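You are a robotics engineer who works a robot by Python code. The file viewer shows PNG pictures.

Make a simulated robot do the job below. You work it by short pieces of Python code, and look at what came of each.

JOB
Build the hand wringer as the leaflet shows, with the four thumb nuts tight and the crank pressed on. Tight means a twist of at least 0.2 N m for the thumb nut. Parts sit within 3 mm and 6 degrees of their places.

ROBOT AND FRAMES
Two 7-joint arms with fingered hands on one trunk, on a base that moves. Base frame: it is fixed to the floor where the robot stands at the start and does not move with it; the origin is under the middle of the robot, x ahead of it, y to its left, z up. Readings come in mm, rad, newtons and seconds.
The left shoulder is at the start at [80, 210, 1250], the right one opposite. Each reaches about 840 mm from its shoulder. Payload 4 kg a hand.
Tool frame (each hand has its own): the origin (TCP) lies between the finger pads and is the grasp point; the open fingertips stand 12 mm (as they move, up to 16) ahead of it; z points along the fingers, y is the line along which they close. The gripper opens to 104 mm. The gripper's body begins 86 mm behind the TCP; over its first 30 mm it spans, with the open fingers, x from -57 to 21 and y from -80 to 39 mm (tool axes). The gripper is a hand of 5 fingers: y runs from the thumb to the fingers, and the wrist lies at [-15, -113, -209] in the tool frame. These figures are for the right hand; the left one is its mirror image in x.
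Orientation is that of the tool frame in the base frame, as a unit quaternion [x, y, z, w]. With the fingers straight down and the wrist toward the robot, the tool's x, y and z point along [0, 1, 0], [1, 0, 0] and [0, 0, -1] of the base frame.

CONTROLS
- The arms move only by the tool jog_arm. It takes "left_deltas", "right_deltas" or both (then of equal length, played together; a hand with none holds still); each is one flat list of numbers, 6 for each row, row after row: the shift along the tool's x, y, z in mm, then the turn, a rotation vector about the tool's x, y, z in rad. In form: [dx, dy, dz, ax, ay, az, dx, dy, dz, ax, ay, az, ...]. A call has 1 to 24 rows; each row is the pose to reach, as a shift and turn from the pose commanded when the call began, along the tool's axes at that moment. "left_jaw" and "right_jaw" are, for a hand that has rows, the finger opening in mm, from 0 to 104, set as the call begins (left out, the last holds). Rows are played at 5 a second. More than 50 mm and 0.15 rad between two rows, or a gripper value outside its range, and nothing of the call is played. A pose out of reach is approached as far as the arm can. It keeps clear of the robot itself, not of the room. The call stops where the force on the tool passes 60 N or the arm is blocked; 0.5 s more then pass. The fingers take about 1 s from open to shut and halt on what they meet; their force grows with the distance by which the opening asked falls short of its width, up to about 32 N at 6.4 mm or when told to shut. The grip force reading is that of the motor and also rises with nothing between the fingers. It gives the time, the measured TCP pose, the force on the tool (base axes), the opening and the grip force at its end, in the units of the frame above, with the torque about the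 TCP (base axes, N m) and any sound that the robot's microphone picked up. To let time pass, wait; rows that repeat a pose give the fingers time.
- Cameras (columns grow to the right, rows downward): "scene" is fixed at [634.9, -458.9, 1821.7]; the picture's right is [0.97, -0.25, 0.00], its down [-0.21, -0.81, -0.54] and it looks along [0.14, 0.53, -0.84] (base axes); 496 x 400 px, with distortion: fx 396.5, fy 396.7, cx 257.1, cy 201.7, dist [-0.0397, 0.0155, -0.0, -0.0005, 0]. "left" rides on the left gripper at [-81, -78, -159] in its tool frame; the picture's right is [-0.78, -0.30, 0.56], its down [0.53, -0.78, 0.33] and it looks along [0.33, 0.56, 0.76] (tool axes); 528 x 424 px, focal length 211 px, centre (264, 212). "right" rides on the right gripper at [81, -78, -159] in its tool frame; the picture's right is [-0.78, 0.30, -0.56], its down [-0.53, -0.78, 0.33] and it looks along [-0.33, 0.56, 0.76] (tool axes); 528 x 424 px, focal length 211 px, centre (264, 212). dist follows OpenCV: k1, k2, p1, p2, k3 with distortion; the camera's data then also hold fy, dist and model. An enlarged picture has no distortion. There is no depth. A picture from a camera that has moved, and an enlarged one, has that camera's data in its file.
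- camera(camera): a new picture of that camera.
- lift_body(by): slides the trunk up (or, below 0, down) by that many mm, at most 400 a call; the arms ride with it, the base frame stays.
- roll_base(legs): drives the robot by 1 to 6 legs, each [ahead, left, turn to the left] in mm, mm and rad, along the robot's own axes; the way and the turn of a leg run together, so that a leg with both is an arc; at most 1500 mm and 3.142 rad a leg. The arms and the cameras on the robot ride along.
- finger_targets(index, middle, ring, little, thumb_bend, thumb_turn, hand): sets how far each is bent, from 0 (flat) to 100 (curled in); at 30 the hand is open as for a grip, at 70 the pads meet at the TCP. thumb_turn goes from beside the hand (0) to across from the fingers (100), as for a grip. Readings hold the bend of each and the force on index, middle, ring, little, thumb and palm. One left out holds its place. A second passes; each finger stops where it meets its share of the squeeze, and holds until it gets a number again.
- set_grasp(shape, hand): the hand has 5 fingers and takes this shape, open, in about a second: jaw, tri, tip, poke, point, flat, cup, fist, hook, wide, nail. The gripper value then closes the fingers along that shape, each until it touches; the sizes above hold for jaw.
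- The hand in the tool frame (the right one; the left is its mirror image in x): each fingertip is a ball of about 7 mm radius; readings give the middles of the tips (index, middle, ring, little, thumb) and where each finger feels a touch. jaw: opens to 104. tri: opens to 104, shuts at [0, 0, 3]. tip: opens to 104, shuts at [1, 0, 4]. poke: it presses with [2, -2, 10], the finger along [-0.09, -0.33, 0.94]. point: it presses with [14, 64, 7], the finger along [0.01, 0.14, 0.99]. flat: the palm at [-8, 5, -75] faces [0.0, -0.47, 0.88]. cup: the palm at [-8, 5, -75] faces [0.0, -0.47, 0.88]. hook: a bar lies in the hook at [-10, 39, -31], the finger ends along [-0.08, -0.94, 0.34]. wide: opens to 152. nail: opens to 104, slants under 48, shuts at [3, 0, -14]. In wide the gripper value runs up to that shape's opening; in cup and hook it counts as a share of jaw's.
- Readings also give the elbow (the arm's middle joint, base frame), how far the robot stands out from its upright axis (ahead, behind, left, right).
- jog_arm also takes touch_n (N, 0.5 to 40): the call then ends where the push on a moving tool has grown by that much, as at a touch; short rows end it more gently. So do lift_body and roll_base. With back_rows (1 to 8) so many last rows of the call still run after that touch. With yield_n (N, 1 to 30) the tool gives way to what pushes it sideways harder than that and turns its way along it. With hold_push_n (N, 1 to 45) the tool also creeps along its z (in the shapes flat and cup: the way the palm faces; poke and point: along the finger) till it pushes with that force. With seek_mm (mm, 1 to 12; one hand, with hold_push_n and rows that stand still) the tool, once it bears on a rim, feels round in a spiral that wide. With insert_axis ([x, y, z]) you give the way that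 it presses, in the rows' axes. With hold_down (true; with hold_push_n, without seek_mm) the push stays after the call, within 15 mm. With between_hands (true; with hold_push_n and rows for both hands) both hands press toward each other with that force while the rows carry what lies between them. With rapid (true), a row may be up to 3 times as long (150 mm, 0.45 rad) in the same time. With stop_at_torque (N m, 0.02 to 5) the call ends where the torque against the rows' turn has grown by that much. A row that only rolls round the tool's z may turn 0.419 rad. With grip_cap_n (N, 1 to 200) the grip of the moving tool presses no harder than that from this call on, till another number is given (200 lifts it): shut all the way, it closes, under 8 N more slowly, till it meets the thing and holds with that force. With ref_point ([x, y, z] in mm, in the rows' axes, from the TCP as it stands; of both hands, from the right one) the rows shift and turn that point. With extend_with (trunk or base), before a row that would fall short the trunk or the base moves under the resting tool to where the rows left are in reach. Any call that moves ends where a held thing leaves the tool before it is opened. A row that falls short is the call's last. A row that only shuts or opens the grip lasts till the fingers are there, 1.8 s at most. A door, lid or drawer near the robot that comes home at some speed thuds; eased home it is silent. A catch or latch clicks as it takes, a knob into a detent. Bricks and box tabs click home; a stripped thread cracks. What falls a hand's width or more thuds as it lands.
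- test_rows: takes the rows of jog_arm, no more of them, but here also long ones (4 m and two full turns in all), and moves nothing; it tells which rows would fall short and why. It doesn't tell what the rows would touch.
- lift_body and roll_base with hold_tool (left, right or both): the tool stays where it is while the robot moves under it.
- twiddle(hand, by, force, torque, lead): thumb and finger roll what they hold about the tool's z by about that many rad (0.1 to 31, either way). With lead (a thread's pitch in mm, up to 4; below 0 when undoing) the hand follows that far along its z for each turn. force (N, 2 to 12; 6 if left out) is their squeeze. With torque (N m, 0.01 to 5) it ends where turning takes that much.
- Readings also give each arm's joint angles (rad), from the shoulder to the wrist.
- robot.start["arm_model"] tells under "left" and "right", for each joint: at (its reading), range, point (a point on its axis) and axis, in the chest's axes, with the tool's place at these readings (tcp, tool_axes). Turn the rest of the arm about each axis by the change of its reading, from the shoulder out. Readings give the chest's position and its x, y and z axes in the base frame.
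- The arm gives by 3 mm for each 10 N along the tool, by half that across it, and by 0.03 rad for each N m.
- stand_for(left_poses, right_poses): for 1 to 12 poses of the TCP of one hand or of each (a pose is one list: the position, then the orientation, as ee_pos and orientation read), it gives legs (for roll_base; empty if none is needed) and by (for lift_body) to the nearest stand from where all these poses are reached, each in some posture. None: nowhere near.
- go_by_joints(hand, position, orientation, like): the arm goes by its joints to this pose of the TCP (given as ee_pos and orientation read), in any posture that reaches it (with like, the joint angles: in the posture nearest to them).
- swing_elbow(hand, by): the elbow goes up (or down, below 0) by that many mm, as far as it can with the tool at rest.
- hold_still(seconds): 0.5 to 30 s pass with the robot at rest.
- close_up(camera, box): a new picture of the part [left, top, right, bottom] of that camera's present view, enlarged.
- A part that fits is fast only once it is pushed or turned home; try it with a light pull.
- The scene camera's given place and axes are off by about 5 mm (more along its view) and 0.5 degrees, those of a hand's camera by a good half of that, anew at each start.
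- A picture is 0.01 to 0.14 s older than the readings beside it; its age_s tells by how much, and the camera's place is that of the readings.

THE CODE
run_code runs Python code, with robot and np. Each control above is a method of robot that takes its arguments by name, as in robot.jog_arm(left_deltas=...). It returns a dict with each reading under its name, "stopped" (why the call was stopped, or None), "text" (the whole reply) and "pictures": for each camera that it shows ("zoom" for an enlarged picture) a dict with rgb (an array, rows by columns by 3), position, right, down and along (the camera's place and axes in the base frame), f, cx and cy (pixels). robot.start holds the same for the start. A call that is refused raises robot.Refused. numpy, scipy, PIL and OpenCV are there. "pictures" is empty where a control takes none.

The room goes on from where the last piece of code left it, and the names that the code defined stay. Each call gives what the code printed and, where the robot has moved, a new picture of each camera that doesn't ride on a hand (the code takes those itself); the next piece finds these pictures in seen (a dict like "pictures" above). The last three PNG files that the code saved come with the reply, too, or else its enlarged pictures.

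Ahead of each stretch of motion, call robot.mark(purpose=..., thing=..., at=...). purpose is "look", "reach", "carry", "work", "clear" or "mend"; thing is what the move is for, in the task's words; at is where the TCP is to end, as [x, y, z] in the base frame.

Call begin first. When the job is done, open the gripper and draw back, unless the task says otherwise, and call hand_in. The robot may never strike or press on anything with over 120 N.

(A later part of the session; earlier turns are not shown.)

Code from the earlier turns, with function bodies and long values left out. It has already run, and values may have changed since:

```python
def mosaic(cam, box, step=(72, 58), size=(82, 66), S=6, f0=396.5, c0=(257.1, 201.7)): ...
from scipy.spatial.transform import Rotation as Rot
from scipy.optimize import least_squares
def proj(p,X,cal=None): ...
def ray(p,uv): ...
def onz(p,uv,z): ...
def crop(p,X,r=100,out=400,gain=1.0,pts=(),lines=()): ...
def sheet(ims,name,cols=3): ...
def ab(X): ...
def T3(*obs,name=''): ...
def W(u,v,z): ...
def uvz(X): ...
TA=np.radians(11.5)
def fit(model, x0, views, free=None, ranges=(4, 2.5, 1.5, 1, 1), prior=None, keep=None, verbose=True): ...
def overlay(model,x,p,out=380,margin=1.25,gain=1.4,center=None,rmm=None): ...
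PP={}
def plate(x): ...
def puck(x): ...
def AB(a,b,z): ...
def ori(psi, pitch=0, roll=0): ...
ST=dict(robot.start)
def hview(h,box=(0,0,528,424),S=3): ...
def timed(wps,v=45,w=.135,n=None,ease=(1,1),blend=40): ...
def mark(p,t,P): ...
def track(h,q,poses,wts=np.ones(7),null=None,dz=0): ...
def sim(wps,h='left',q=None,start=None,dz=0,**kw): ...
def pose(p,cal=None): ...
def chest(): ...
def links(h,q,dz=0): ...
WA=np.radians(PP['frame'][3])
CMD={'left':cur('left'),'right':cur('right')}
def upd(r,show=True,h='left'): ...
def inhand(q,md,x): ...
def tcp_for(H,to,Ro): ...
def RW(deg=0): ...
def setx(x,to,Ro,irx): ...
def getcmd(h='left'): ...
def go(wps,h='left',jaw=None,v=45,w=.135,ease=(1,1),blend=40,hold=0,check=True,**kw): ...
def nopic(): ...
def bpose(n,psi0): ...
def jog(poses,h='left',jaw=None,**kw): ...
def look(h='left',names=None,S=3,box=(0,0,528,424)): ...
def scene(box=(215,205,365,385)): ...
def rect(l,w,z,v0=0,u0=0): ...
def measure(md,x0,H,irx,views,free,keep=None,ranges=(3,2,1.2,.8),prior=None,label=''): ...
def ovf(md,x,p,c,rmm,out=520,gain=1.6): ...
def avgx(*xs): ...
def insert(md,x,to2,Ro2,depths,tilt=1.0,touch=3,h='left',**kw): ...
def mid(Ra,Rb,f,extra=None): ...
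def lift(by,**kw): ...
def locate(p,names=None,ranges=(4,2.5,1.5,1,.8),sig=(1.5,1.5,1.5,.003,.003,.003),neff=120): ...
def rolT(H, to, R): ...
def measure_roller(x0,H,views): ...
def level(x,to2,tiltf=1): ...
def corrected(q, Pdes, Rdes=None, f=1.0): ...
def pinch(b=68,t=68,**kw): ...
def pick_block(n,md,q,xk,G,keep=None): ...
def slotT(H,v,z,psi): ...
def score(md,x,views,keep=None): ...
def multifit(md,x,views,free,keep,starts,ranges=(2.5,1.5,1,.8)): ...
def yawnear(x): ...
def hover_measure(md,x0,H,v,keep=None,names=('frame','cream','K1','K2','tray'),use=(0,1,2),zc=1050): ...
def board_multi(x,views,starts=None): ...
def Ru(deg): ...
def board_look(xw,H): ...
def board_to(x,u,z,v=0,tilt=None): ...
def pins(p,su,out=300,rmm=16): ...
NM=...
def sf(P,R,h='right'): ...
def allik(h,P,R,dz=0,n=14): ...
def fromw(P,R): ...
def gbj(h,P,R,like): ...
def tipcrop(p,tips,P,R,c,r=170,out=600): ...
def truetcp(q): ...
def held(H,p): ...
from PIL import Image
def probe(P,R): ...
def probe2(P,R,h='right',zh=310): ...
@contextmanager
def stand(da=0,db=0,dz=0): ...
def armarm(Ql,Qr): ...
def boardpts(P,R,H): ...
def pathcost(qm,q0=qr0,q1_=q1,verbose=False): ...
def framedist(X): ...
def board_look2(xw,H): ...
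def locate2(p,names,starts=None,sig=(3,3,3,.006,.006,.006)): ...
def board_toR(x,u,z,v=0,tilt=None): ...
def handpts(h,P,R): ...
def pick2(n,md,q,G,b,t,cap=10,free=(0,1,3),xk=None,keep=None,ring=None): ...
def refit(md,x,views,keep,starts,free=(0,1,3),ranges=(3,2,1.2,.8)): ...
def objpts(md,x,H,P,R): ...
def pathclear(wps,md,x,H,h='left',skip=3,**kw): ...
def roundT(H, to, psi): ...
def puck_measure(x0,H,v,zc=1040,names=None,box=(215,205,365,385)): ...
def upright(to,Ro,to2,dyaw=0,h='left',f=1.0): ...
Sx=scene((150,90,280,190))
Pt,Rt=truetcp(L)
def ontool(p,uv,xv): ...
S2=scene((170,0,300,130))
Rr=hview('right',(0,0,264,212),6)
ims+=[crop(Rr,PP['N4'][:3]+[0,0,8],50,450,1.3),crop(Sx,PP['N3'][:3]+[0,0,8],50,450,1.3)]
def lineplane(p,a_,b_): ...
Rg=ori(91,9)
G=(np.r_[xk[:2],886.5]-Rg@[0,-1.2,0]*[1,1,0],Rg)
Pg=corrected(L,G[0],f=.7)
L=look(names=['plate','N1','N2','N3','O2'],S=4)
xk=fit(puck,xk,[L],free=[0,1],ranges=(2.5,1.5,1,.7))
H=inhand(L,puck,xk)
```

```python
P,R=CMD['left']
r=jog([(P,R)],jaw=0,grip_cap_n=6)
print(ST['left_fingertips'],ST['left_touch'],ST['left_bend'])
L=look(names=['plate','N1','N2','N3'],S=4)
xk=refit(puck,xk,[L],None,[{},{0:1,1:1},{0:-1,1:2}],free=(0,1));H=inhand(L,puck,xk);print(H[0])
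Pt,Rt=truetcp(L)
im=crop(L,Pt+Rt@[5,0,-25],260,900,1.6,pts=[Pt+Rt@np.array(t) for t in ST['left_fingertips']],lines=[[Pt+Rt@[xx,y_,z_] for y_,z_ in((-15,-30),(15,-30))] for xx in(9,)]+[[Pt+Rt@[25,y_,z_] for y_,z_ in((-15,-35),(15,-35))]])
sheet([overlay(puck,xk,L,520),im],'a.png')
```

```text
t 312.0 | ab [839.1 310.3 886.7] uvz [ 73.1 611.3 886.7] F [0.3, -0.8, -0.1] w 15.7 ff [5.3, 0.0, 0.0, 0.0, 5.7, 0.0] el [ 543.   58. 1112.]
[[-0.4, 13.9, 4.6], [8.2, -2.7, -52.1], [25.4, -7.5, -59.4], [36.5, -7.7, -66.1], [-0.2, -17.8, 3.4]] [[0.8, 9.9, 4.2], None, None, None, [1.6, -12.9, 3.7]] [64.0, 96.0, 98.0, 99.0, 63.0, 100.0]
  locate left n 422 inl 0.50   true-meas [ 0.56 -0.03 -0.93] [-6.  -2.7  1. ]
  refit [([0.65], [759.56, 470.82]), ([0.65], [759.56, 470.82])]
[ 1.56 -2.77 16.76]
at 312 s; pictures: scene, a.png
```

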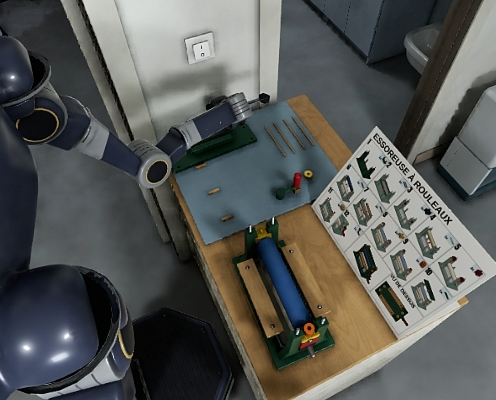

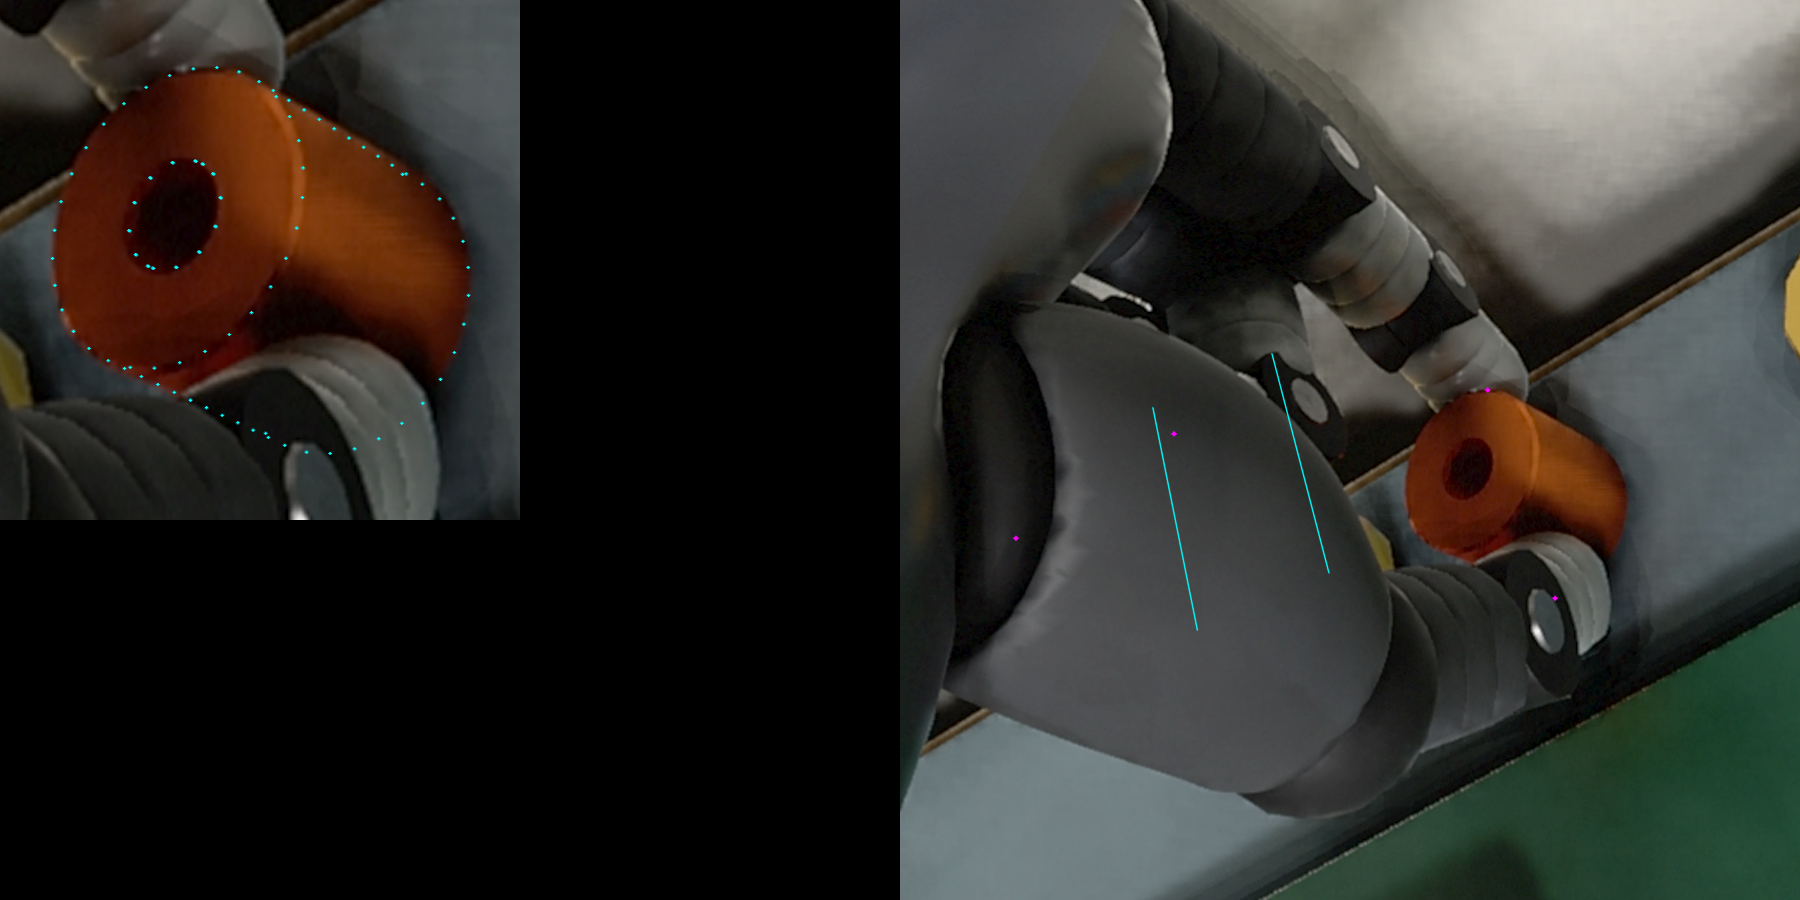

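```python
def handpts(h,P,R):
    m=-1 if h=='left' else 1;t=np.array(ST[h+'_fingertips'])
    if ST[h+'_shape'] in('tip','nail'): k=np.array([[4*m,40,-33],[-9*m,1,-34],[-26*m,-3,-41],[-11*m,26,-40],[-27*m,22,-47],[-42*m,18,-55],[0,-34,-19],[0,-48,-55],[-10*m,0,-75],[-45*m,10,-85],[5*m,32,-80]])
    else: k=np.array([[6*m,42,-35],[-11*m,52,-40],[-28*m,50,-40],[-45*m,48,-55],[0,-38,-20],[0,-50,-58],[-10*m,0,-75],[-45*m,10,-85]])
    return np.r_[t,k]@R.T+P
T=roundT(H,W(-.7,124.4,1036),72.4);print(uvz(T[0]))
wps=[(P+AB(0,-6,40),R,18),(AB(800,120,1040),mid(R,T[1],.4),70),(T[0]+RW()@[0,50,60],T[1],25),(T[0]+[0,0,50],T[1],28),T]
Q=sim(wps+[(T[0]-[0,0,30],T[1])]);print(np.round(Q[-1],2));c=pathclear(wps,puck,xk,H)
if c>=-3:
    mark('carry','orange spacer',T[0]-[0,0,30]);xO=PP.pop('O2')
    r=go(wps)
    if r is not None: xh,vs=puck_measure(xk,H,125)
```

```text
[   0.79  124.24 1052.99]
  left clear: {} mg 0.02(j6,row 13) end 0.11 el [ 428. -156. 1134.]
[-1.33  0.74  0.8   1.24 -1.33 -1.9   1.6 ]
  path {'hand/upright': (14, 0.98), 'hand/stud': (14, 0.98), 'hand/blue': (30, 0.98), 'hand/wall': (2, 0.0), 'obj/upright': (7, 0.98), 'obj/stud': (13, 0.93), 'obj/blue': (29, 0.98), 'obj/wall': (34, 0.0)}
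  left clear: {} mg 0.01(j6,row 11) end 0.06 el [ 432. -163. 1141.]
t 316.4 | ab [ 736.1 -171.3 1052.6] uvz [   0.5  124.2 1052.6] F [-0.3, 0.2, -0.4] w 17.5 ff [3.8, 0.0, 0.1, 0.0, 3.9, 0.0] el [ 408. -186. 1163.]
   meas-cmd [-0.28 -0.05 -0.44] mrad [-1.9 -1.3  1.5]
  locate left n 736 inl 0.53   true-meas [ 0.69 -0.04  0.72] [ 2.6  0.8 -0.8]
  locate right n 1664 inl 0.48   true-meas [ 1.56 -0.44  0.2 ] [ 3.4 -5.6  1.5]
 predicted [  -0.3   124.26 1036.28] [ 0.04 -0.03]
  refit [([0.73, 0.5, 0.09], [755.15, -20.35, 1037.01, 2.58, -1.26]), ([0.73, 0.5, 0.09], [755.14, -20.35, 1037.01, 2.61, -1.21])]
 measured [   0.32  124.98 1037.01] axis uv [-1.6  -2.38]
at 316 s; pictures: scene, a.png
```

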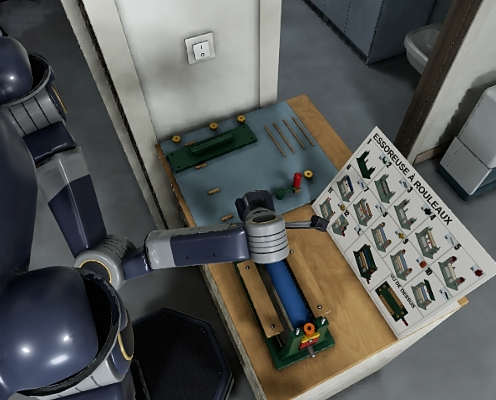

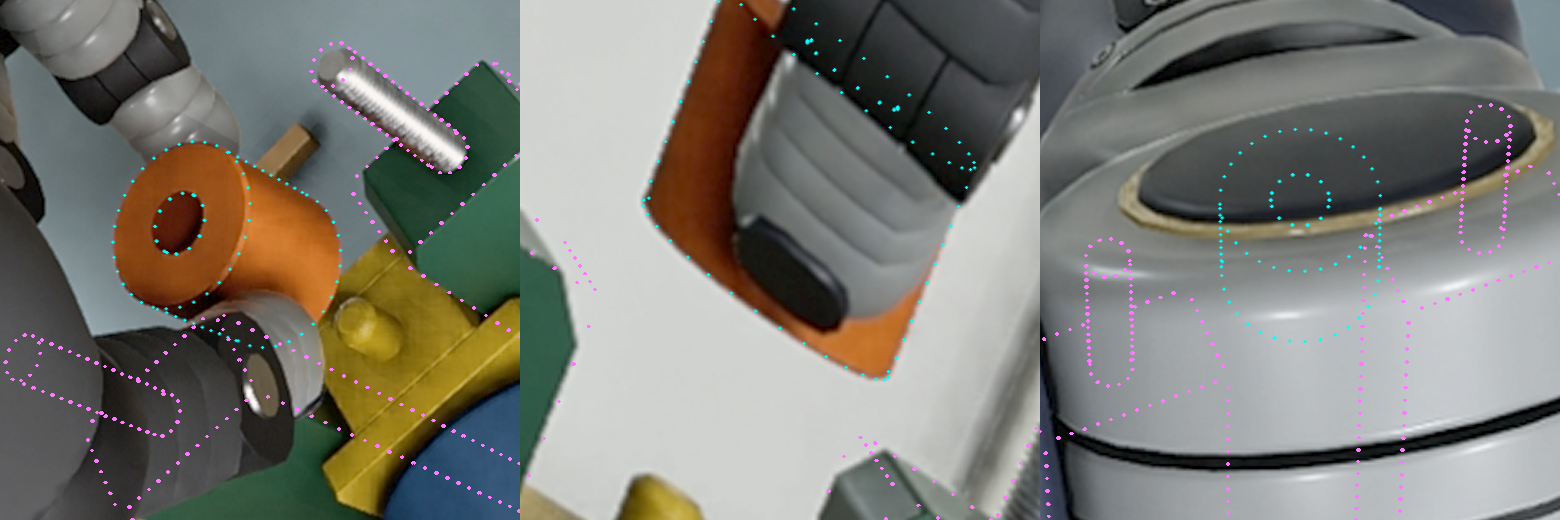

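```python
_,Ro,to=puck(xh);Hn=inhand(vs[0],puck,xh)
T,D=upright(to,Ro,W(-.7,124.4,1020.5),0,f=.8)
r=go([(T[0]+[0,0,12],T[1],4),T],v=6,w=.05,check=False,touch_n=2.5)
xh,vs=puck_measure(xh,Hn,125,1022)
_,Ro,to=puck(xh);Hn=inhand(vs[0],puck,xh)
if not r['stopped'] and np.linalg.norm(to[:2]-W(-.7,124.4,0)[:2])<2.5:
    T,D=upright(to,Ro,W(-.7,124.4,to[2]),0,f=.5);dd=to[2]-1008
    r=jog([(T[0]-[0,0,d*dd/13],T[1]) for d in (1,3,5.5,8,10.5,12,13)],touch_n=3)
    xh,vs=puck_measure(xh,Hn,125,1015)
```

```text
t 318.3 | ab [ 736.8 -171.3 1034.5] uvz [   1.2  124.3 1034.5] F [0.7, 0.2, 0.3] w 17.5 ff [3.8, 0.1, 0.0, 0.1, 3.9, 0.0] el [ 409. -183. 1161.]
   meas-cmd [ 1.07  0.21 -2.03] mrad [5.2 2.7 2.9]
  locate left n 705 inl 0.53   true-meas [0.07 0.24 0.7 ] [ 3.1 -1.8 -2. ]
  locate right n 1665 inl 0.48   true-meas [ 1.54 -0.45  0.09] [ 3.4 -5.7  1.4]
 predicted [   0.09  124.96 1018.89] [ 0.95 -0.17]
  refit [([0.73, 0.48, 0.08], [755.04, -20.69, 1019.18, 0.76, -0.29]), ([0.73, 0.48, 0.07], [755.06, -20.66, 1019.18, 0.82, -0.34])]
 measured [   0.17  124.66 1019.18] axis uv [-0.4  -0.71]
t 320.0 | ab [ 735.3 -172.2 1024.2] uvz [  -0.2  123.3 1024.2] F [0.3, 0.7, 0.1] w 17.6 ff [2.9, 0.0, 0.1, 0.0, 2.9, 0.0] el [ 408. -182. 1157.]
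  locate left n 660 inl 0.54   true-meas [0.92 0.5  0.67] [ 0.7 -2.8 -2.9]
  locate right n 1668 inl 0.48   true-meas [ 1.55 -0.49  0.2 ] [ 3.4 -5.6  1.3]
 predicted [  -0.48  123.69 1008.86] [ 0.29 -0.1 ]
  refit [([0.7, 0.4, 0.08], [754.59, -21.79, 1008.75, -0.6, 0.22]), ([0.69, 0.4, 0.08], [754.59, -21.76, 1008.75, -0.53, 0.21])]
 measured [  -0.43  123.64 1008.75] axis uv [0.3  0.56]
at 320 s; pictures: scene, a.png
```

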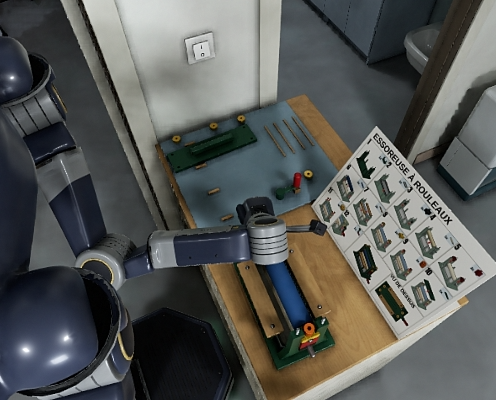

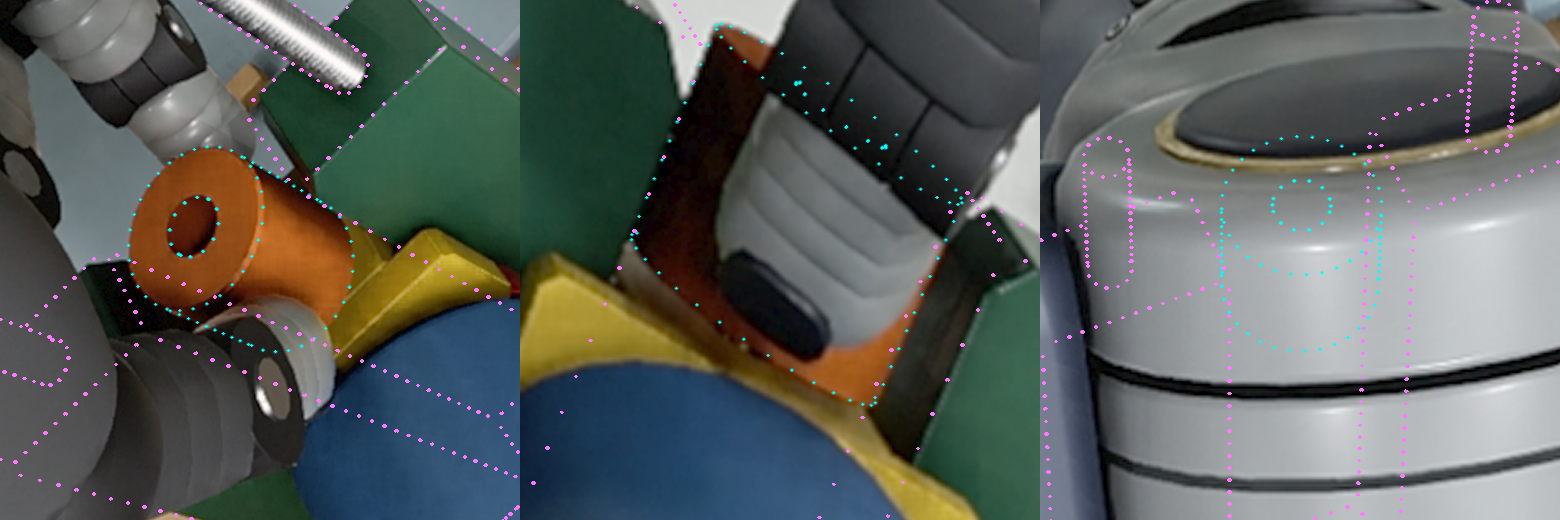

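```python
P,R=CMD['left']
mark('clear','orange spacer',P+[0,0,70])
r=jog([(P,R),(P,R),(P+[0,0,3],R),(P+[0,0,14],R)],jaw=32)
x=PP['plate'];Rg=ori(x[3]-np.degrees(TA)+90,1);G=(np.r_[x[:2],894]-Rg@[3,0,0],Rg);Hv=(G[0]+[0,0,55],Rg)
wps=[(P+[0,0,75],R,28),(AB(750,90,1060),mid(R,Rg,.6),70),Hv]
Q=sim(wps+[G]);print(np.round(Q[-1],2));c=pathclear(wps,None,None,None)
mark('reach','top plate',G[0])
r=go(wps,ease=(0,1))
r=upd(robot.set_grasp(shape='jaw',hand='left'));CMD['left']=getcmd('left');print(ST['left_joint angles'])
L=look(names=['plate','N1','N2','N3','crank'],S=4);Sx=scene((150,120,365,385));Rr=look('right',NM,6,(0,0,264,212))
xk=fit(plate,x,[L,Sx],free=[0,1,2,3],ranges=(2.5,1.5,1,.7));print(ab(xk[:3]))
y=xh.copy();y[2]=1006;y[6:]=0;PP['O2']=refit(puck,y,[Sx,Rr],None,[{}],free=(0,1,2));PP['O1']=refit(puck,PP['O1'],[Sx,Rr],None,[{}],free=(0,1,2));NM.append('O2');print(uvz(PP['O1'][:3]),uvz(PP['O2'][:3]))
sheet([overlay(plate,xk,L,700),ovf(puck,PP['O2'],Sx,W(0,125,1015),40),ovf(puck,PP['O1'],Sx,W(0,-125,1015),40)],'a.png')
```

```text
t 322.2 | ab [ 735.9 -171.2 1037.9] uvz [   0.3  124.3 1037.9] F [0.6, 0.2, 0.5] w 31.1 ff [0.1, 0.0, 0.1, 0.1, 0.1, 0.1] el [ 413. -183. 1162.]
  left clear: {} mg 0.13(j6,row 1) end 0.86 el [ 519.  -67. 1111.]
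[-0.56  0.57  1.3   1.29 -1.14 -1.15  1.14]
  path {'hand/upright': (10, 0.0), 'hand/stud': (16, 0.0), 'hand/blue': (22, 0.0)}
  left clear: {} mg 0.14(j6,row 0) end 0.76 el [ 530.  -76. 1120.]
t 325.2 | ab [764.9 235.8 947.4] uvz [  3.7 532.3 947.4] F [-0.4, -1.1, -0.9] w 31.1 ff [0.1, 0.0, 0.0, 0.0, 0.1, 0.0] el [ 534.  -91. 1132.]
   meas-cmd [-1.84 -0.49 -1.62] mrad [ 1.5  6.2 -1.5]
t 326.1 | ab [764.9 235.4 947.6] uvz [  3.7 531.9 947.6] F [-0.3, 0.0, 0.7] w 102.2 ff [0.0, 0.0, 0.0, 0.1, 0.0, 0.0] el [ 535.  -87. 1133.]
[-0.602, 0.682, 1.36, 1.435, -1.206, -1.194, 0.986]
  locate left n 555 inl 0.55   true-meas [0.6  0.45 0.19] [-1.1 -1.1  0.6]
  locate right n 1659 inl 0.48   true-meas [ 1.52 -0.51  0.12] [ 3.5 -5.8  1.3]
fit [701.47, 383.38, 880.11, 13.48, 279.39, 76.17, 11.27, -0.04, 0.02, 3.83, 138.21, 17.88, 19.02] med 0.15
[763.82 235.83 880.11]
  refit [([0.7, 0.52], [754.26, -21.28, 1006.63])]
  refit [([0.82, 0.61], [788.01, -268.19, 1006.61])]
[  -1.16 -125.02 1006.61] [  -0.69  124.18 1006.63]
at 326 s; pictures: scene
```

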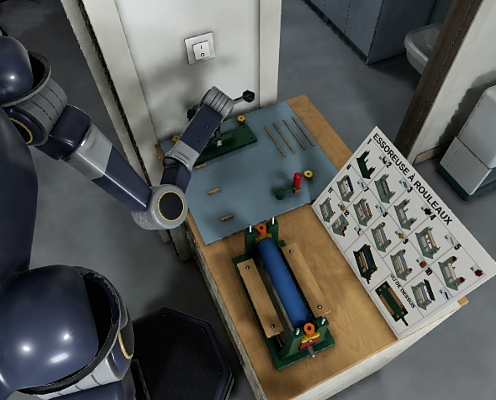

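```python
S3=mosaic('scene',[310,150,470,345]);Image.fromarray(S3['rgb']).save('a.png');print(S3['rgb'].shape)
sheet([overlay(plate,xk,L,640),ovf(puck,PP['O2'],Sx,W(0,125,1015),40),ovf(puck,PP['O1'],Sx,W(0,-125,1015),40)],'b.png')
```

```text
(1170, 960, 3)
at 326 s; pictures: a.png, b.png
```

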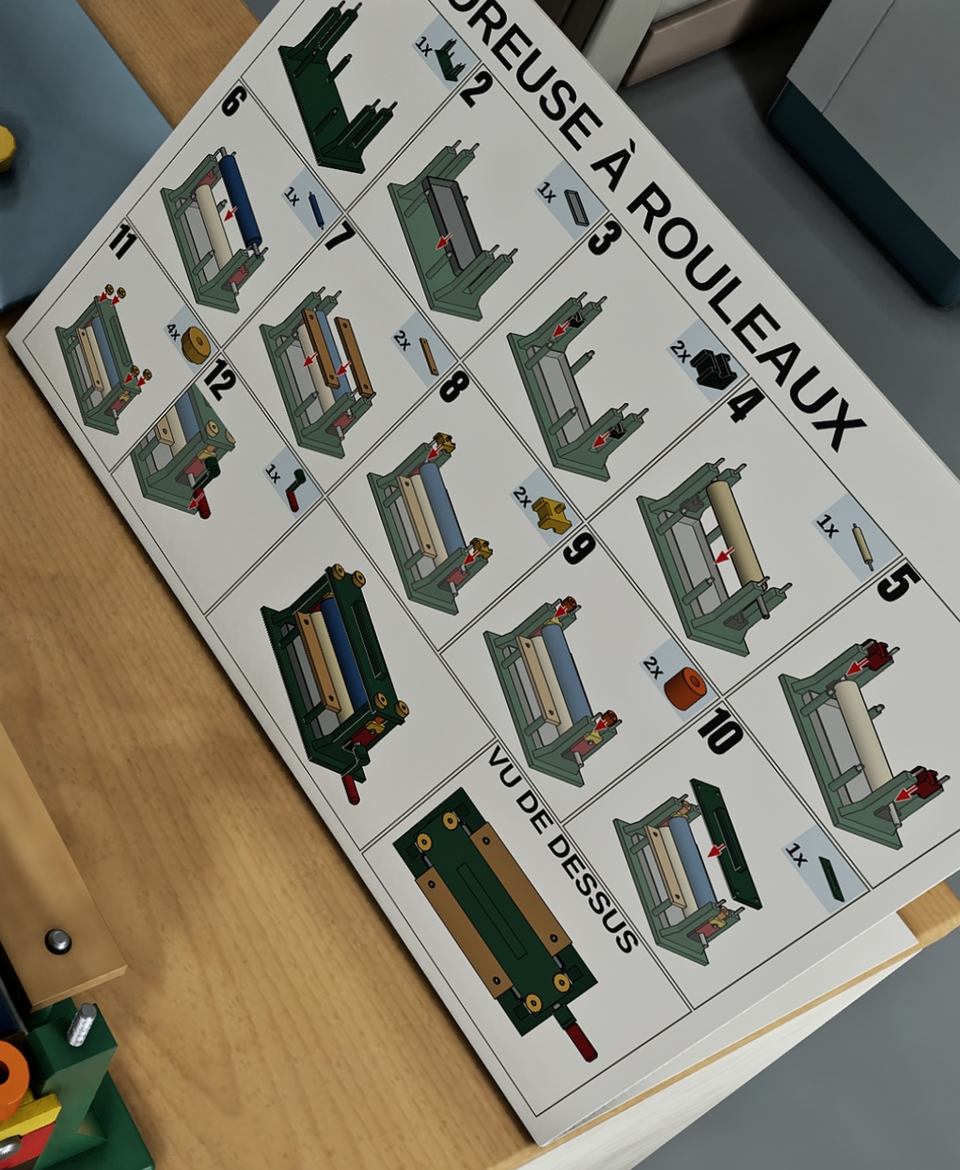

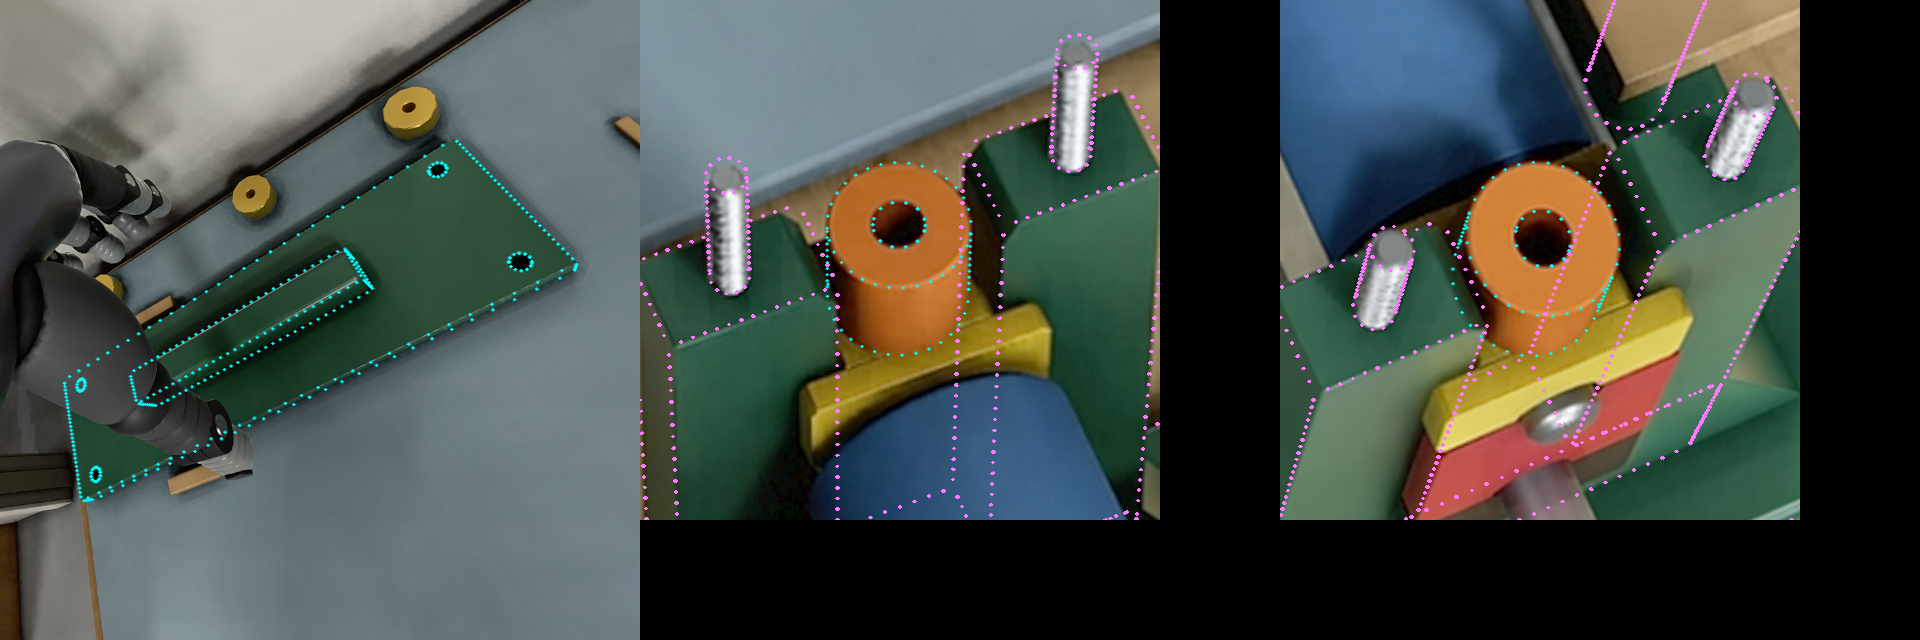

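```python
Rg=ori(xk[3]-np.degrees(TA)+90,2.5);G=(np.r_[xk[:2],894.3]-Rg@[4,0,0],Rg)
Pg=corrected(L,G[0],f=.5)
r=go([(Pg+[0,0,25],Rg,10),(Pg,Rg)],v=12,check=False,jaw=36,touch_n=4)
print(ST['left_fingertips'])
if not r['stopped']:
    P,R=CMD['left'];r=jog([(P,R)],jaw=0,grip_cap_n=20);print(ST['left_fingertips'],ST['left_touch'])
    L=look(names=['N1','N2','N3','plate'],S=4)
    xk=fit(plate,xk,[L],free=[0,1,3],ranges=(2.5,1.5,1,.7));H=inhand(L,plate,xk);print('H',H[0],Rot.from_matrix(H[1]).as_euler('xyz',degrees=True))
    Pt,Rt=truetcp(L)
    sheet([overlay(plate,xk,L,700),crop(L,Pt,260,700,1.5)],'a.png')
```

```text
t 328.7 | ab [768.6 234.7 894.2] uvz [  7.4 531.4 894.2] F [0.4, 0.7, -0.3] w 36.5 ff [0.1, 0.0, 0.0, 0.0, 0.0, 0.0] el [ 519.  -77. 1121.]
   meas-cmd [ 0.22 -1.45 -0.18] mrad [-3.6 -1.5 -3.5]
[[-6.2, 24.3, 4.0], [10.0, 24.9, 3.6], [27.0, 26.2, -0.1], [43.7, 26.2, -11.9], [-0.3, -25.3, 3.3]]
t 330.6 | ab [767.8 237.2 894.3] uvz [  6.5 533.9 894.3] F [-0.9, 1.7, 1.3] w 10.7 ff [11.8, 5.3, 2.1, 0.0, 16.8, 0.0] el [ 521.  -75. 1118.]
[[-5.8, 13.3, 5.2], [11.1, 13.5, 4.1], [27.7, 14.6, -0.2], [42.5, 9.3, -12.1], [0.1, -13.7, 3.4]] [[-6.3, 8.0, 4.4], [10.4, 7.8, 4.0], [26.6, 9.1, 0.1], None, [0.1, -10.6, 3.0]]
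  locate left n 557 inl 0.59   true-meas [ 0.98 -1.04 -0.04] [-0.3 -1.2  0.4]
fit [701.51, 383.43, 880.11, 13.47, 279.39, 76.17, 11.27, -0.04, 0.02, 3.83, 138.21, 17.88, 19.02] med 0.14
H [ 4.75 -0.53 14.12] [177.6   -0.14 179.83]
at 331 s; pictures: scene, a.png
```

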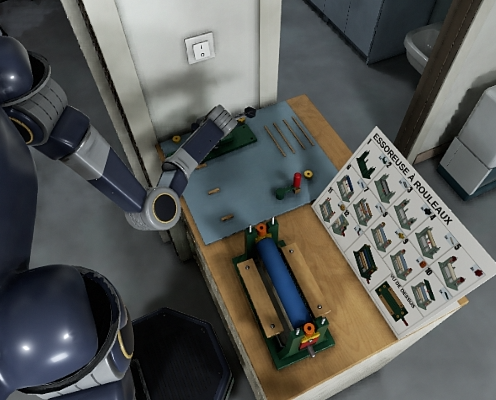

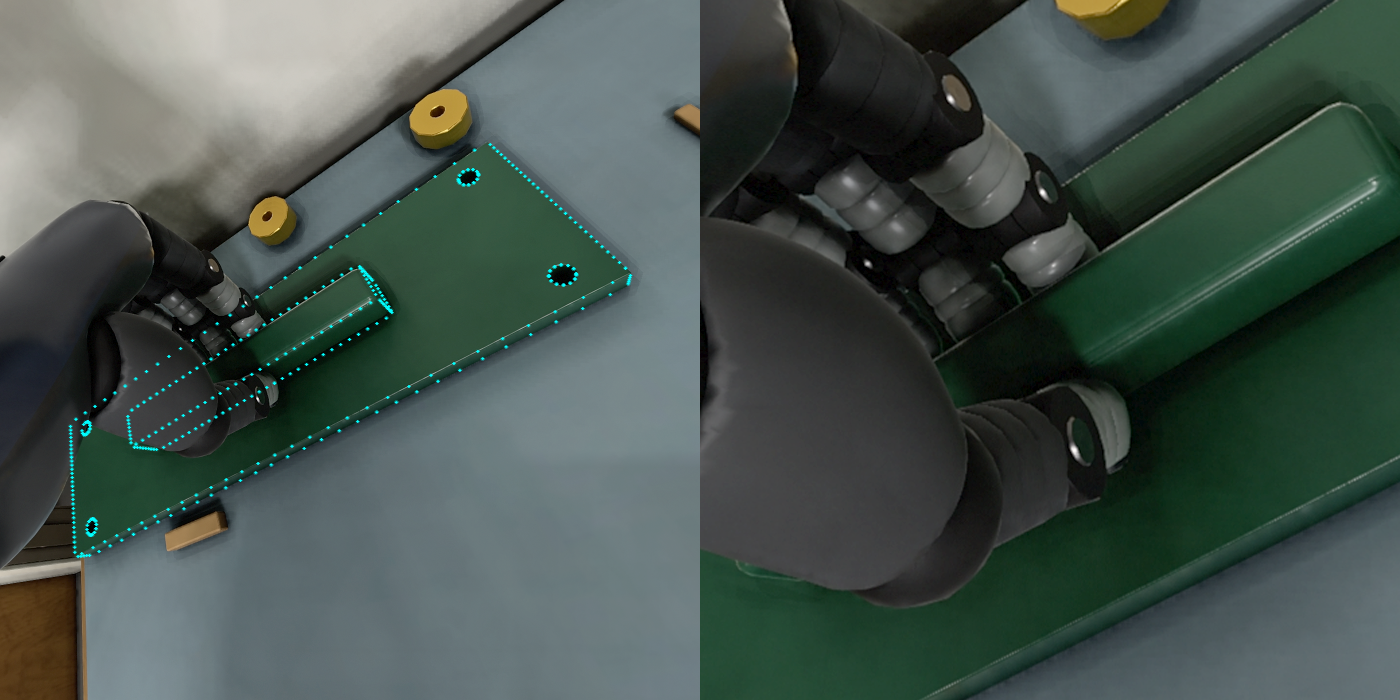

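```python
P,R=CMD['left']
mark('carry','top plate',W(0,0,1054))
r=go([(P+[0,0,30],R)],v=10,check=False);xP=PP.pop('plate')
L=look(names=['N1','N2','N3','crank'],S=4)
x=setx(xk,*held(H,L),(7,8));x=refit(plate,x,[L],None,[{},{8:1.5},{8:-1.5},{7:3},{7:-3}],free=(0,1,2,3,7,8));xk=x
H=inhand(L,plate,xk);print('H',H[0],Rot.from_matrix(H[1]).as_euler('xyz',degrees=True),ST['left_touch'])
def plateT(H,z):
    o=[tcp_for(H,W(0,0,z),RW(d)) for d in(90,-90)];return min(o,key=lambda T:Rot.from_matrix(T[1]@ori(-3.6).T).magnitude())
T=plateT(H,1058+11.3+14);P,R=CMD['left']
wps=[(P+AB(0,-25,55),R,30),(AB(760,90,1075),mid(R,T[1],.25),70),(AB(740,-110,1118),mid(R,T[1],.75),70),(T[0]+[0,0,14],T[1],14),T]
Q=sim(wps+[(T[0]-[0,0,45],T[1])]);print(np.round(Q[-1],2));c=pathclear(wps,plate,xk,H)
def objarm(wps,md,x,H,h='left'):
    ps=timed([CMD[h]]+wps);Q=track(h,ST[h+'_joint angles'],ps);o={}
    for (P,R),q in zip(ps,Q):
        X=objpts(md,x,H,P,R)
        for ln,(Lp,rad) in links(h,q).items(): o[ln]=min(o.get(ln,1e9),round(float(np.linalg.norm(X[:,None]-Lp[None],axis=2).min()-rad)))
    print('  obj-arm',o);return min(o.values())
c2=objarm(wps,plate,xk,H)
sheet([overlay(plate,xk,L,700)],'a.png')
```

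```text
t 332.2 | ab [768.2 236.6 925.4] uvz [  7.  533.3 925.4] F [-0.5, 0.1, -7.6] w 10.3 ff [10.9, 4.2, 1.4, 0.0, 16.5, 0.0] el [ 526.  -84. 1128.]
   meas-cmd [-0.47  0.4   1.02] mrad [-1.9  0.7 -3.5]
  locate left n 147 inl 0.52   true-meas [ 1.14 -0.42 -0.12] [ 0.9 -4.4  6.2]
  refit [([0.24], [703.17, 383.83, 911.54, 14.61, 1.61, -2.43]), ([0.19], [703.14, 382.96, 912.99, 14.24, -1.8, 1.13])]
H [ 3.76 -0.5  13.7 ] [179.21   2.19 178.93] [[-6.3, 8.6, 4.3], [10.6, 7.4, 4.0], [27.0, 8.2, -0.7], None, [-1.6, -10.1, 2.8]]
  left clear: {} mg 0.24(j1,row 19) end 0.24 el [ 368. -159. 1137.]
[-1.63  0.74  1.    1.56 -0.95 -1.35  0.4 ]
  path {'obj/stud': (16, 0.98)}
  obj-arm {'upper': 240, 'elbow': 237, 'fore': 174, 'wrist': 103, 'cam': 140}
at 332 s; pictures: scene, a.png
```

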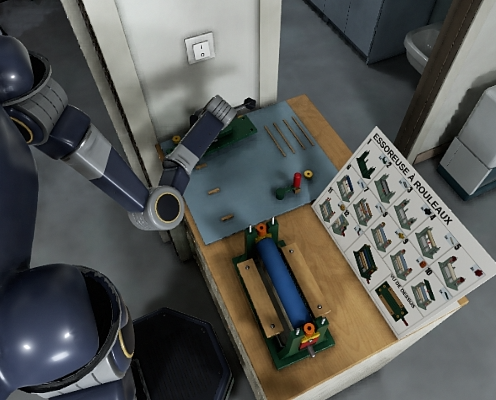

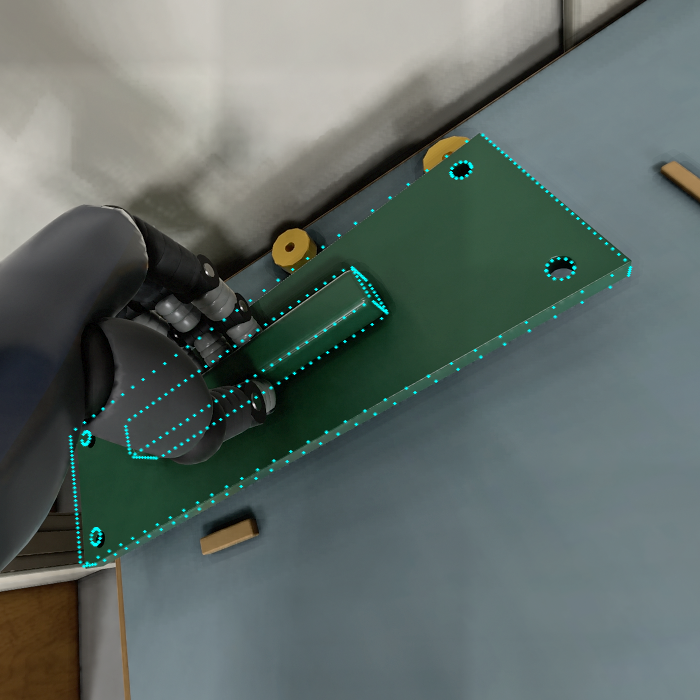

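```python
if c>=10:
    r=go(wps,v=36,w=.11)
    print(ST['left_joint angles'],ST['left_touch'])
    def plate_measure(x0,H,starts=None,free=(0,1,2,3,7,8)):
        L=look(names=NM,S=4);Rr=look('right',NM,6,(0,0,264,212));Sx=scene();vs=[L,Rr,Sx]
        x=setx(x0,*held(H,L),(7,8));print(' predicted',uvz(x[:3]),x[3]-np.degrees(WA),x[7:9])
        x=refit(plate,x,vs,None,starts or [{},{8:1},{8:-1},{7:2},{7:-2},{3:.7},{3:-.7}],free=free);_,Ro,to=plate(x)
        print(' holes (bottom)',[np.round(uvz(to+Ro@[s*125,t*28,-x[6]]),1).tolist() for s in(1,-1) for t in(1,-1)])
        return x,vs
    xh,vs=plate_measure(xk,H)
    sheet([ovf(plate,xh,vs[0],W(0,-125,1070),55,640),ovf(plate,xh,vs[1],W(0,-125,1070),55,640),ovf(plate,xh,vs[1],W(0,125,1070),55,640),ovf(plate,xh,vs[2],W(0,-125,1070),55,640),ovf(plate,xh,vs[2],W(0,125,1070),55,640),ovf(plate,xh,vs[0],W(0,100,1070),75,640)],'a.png')
```

```text
left clear: {} mg 0.26(j1,row 21) end 0.26 el [ 373. -180. 1155.]
t 337.0 | ab [ 727.3 -300.2 1098.1] uvz [  -0.1   -5.  1098.1] F [0.1, 0.2, -7.6] w 10.6 ff [11.3, 4.7, 1.8, 0.0, 17.5, 0.0] el [ 370. -177. 1158.]
   meas-cmd [-0.29 -0.76  1.2 ] mrad [-2.6  3.6 -1.3]
[-1.593, 0.827, 0.941, 1.607, -0.986, -1.436, 0.316] [[-6.1, 8.1, 3.3], [10.7, 7.7, 2.5], [27.3, 7.1, -0.2], None, [0.1, -9.7, 2.8]]
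  locate left n 1018 inl 0.43   true-meas [ 0.53  0.7  -1.  ] [ 9.4 -7.3 -1.5]
  locate right n 1695 inl 0.50   true-meas [ 1.06 -0.74 -0.61] [ 3.1 -5.2  1.2]
 predicted [   0.3    -0.01 1083.53] -90.16018125296537 [0.26 0.36]
  refit [([0.17, 0.19, 0.17], [771.85, -144.02, 1084.44, -81.93, 1.93, -0.87]), ([0.16, 0.18, 0.18], [772.35, -143.78, 1084.17, -81.75, 1.19, -0.66])]
 holes (bottom) [[28.6, -124.9, 1076.0], [-27.3, -125.1, 1074.1], [27.9, 125.1, 1072.2], [-28.1, 124.9, 1070.3]]
at 337 s; pictures: scene, a.png
```

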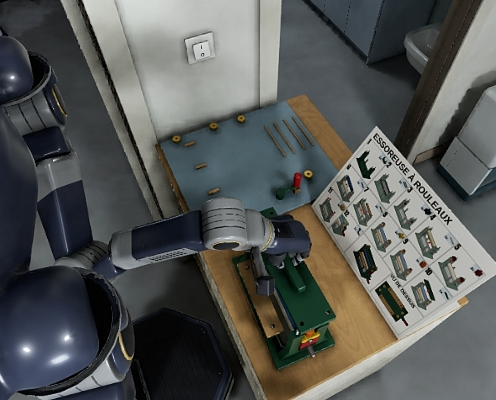

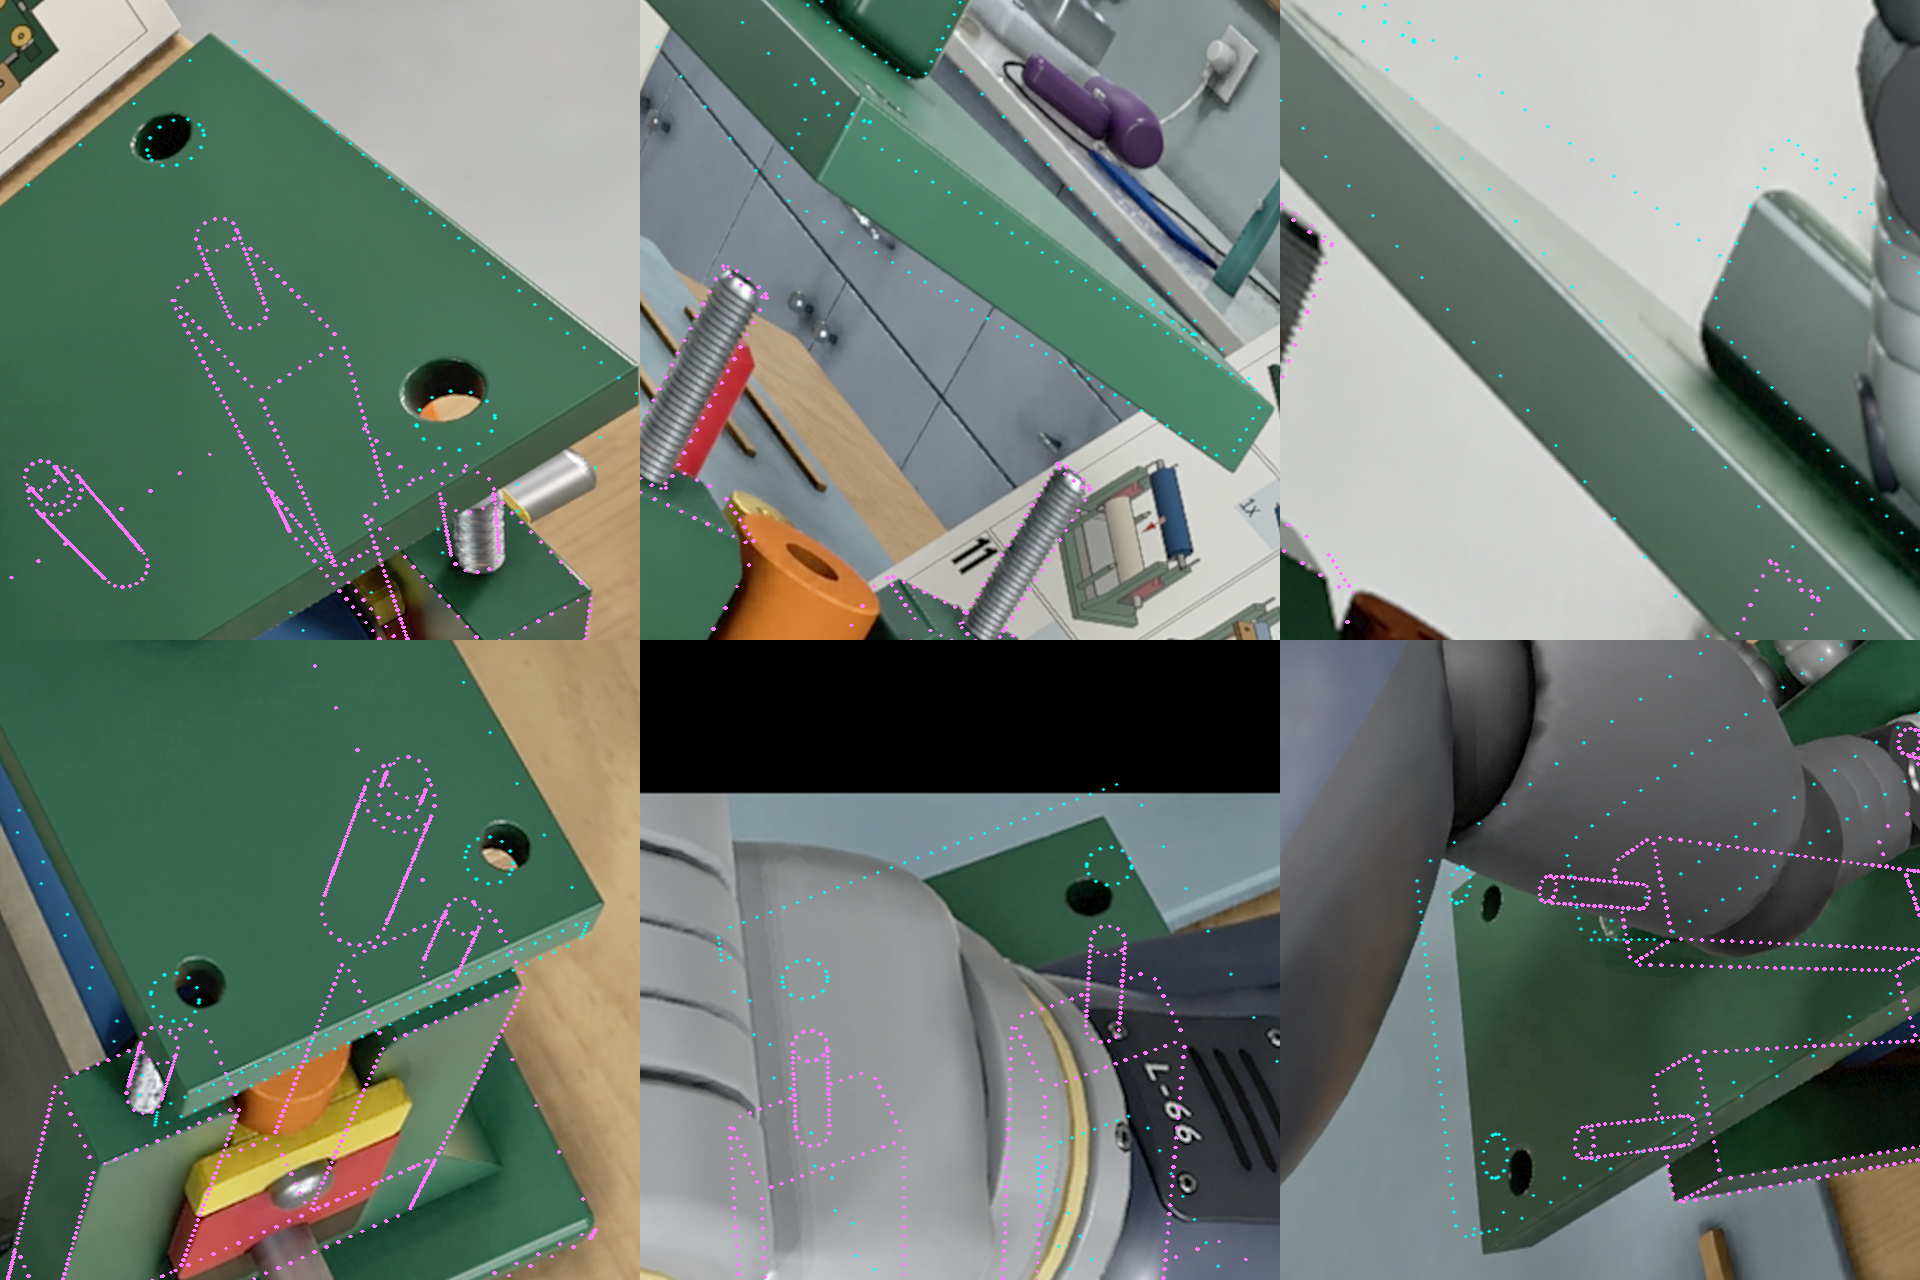

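```python
def uncrop(p,c,rmm,out,px):
    c0=proj(p,c);r=rmm*p['f']/np.linalg.norm(pose(p)[0]-c);return c0+(np.array(px,float)-out/2)*2*r/out
obs=[(0,uncrop(vs[0],W(0,-125,1070),55,640,(162,137)),(125,28,0)),(0,uncrop(vs[0],W(0,-125,1070),55,640,(444,389)),(125,-28,0)),
     (2,uncrop(vs[2],W(0,-125,1070),55,640,(506,205)),(125,28,0)),(2,uncrop(vs[2],W(0,-125,1070),55,640,(200,341)),(125,-28,0)),
     (2,uncrop(vs[2],W(0,125,1070),55,640,(449,257)),(-125,28,0)),
     (0,uncrop(vs[0],W(0,100,1070),75,640,(211,263)),(-125,28,0)),(0,uncrop(vs[0],W(0,100,1070),75,640,(240,532)),(-125,-28,0)),
     (1,uncrop(vs[1],W(0,-125,1070),55,640,(633,407)),(139.7,38.1,0)),(1,uncrop(vs[1],W(0,-125,1070),55,640,(219,97)),(139.7,-38.1,0))]
fr=[0,1,2,3,7,8]
def f(v):
    y=xh.copy();y[fr]=v;_,Ro,to=plate(y);return np.concatenate([(proj(vs[i],to+Ro@np.array(X))-uv)/vs[i]['f']*np.linalg.norm(pose(vs[i])[0]-to) for i,uv,X in obs])
s=least_squares(f,xh[fr]);y=xh.copy();y[fr]=s.x;print(np.round(s.fun,1),uvz(y[:3]),y[3],y[7:9])
y=fit(plate,y,vs,free=fr+[4,5,6,10,11,12],ranges=(2,1.5,1,.8));print(score(plate,y,vs));xh=y;_,Ro,to=plate(y)
print(' holes (bottom)',[np.round(uvz(to+Ro@[s*125,t*28,-y[6]]),1).tolist() for s in(1,-1) for t in(1,-1)])
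Hn=inhand(vs[0],plate,xh);print('H',Hn[0],Rot.from_matrix(Hn[1]).as_euler('xyz',degrees=True))
def plate_sheet(xh,vs,z): sheet([ovf(plate,xh,vs[0],W(0,-125,z),55,600),ovf(plate,xh,vs[1],W(0,-125,z),55,600),ovf(plate,xh,vs[1],W(0,125,z),55,600),ovf(plate,xh,vs[2],W(0,-125,z),55,600),ovf(plate,xh,vs[2],W(0,125,z),55,600),ovf(plate,xh,vs[0],W(0,100,z),75,600)],'a.png')
plate_sheet(xh,vs,1070)
```

```text
[-0.7 -0.3 -0.9 -0.2 -0.4  0.8 -0.6  1.1 -0.4 -0.1 -0.   0.   0.  -0.1  0.7  0.5 -0.4 -0.3] [  -0.32    0.05 1081.76] -80.33227342446833 [-1.78 -2.62]
fit [771.88, -143.94, 1081.82, -80.28, 279.14, 75.7, 11.89, -2.03, -2.73, 3.83, 137.13, 15.78, 19.55] med 0.19
[0.4  0.57 0.53]
 holes (bottom) [[31.5, -124.3, 1074.9], [-24.5, -126.0, 1076.9], [23.5, 125.3, 1063.0], [-32.4, 123.6, 1065.0]]
H [ 3.94 -0.92 15.42] [176.83   5.25 176.89]
at 337 s; pictures: a.png
```

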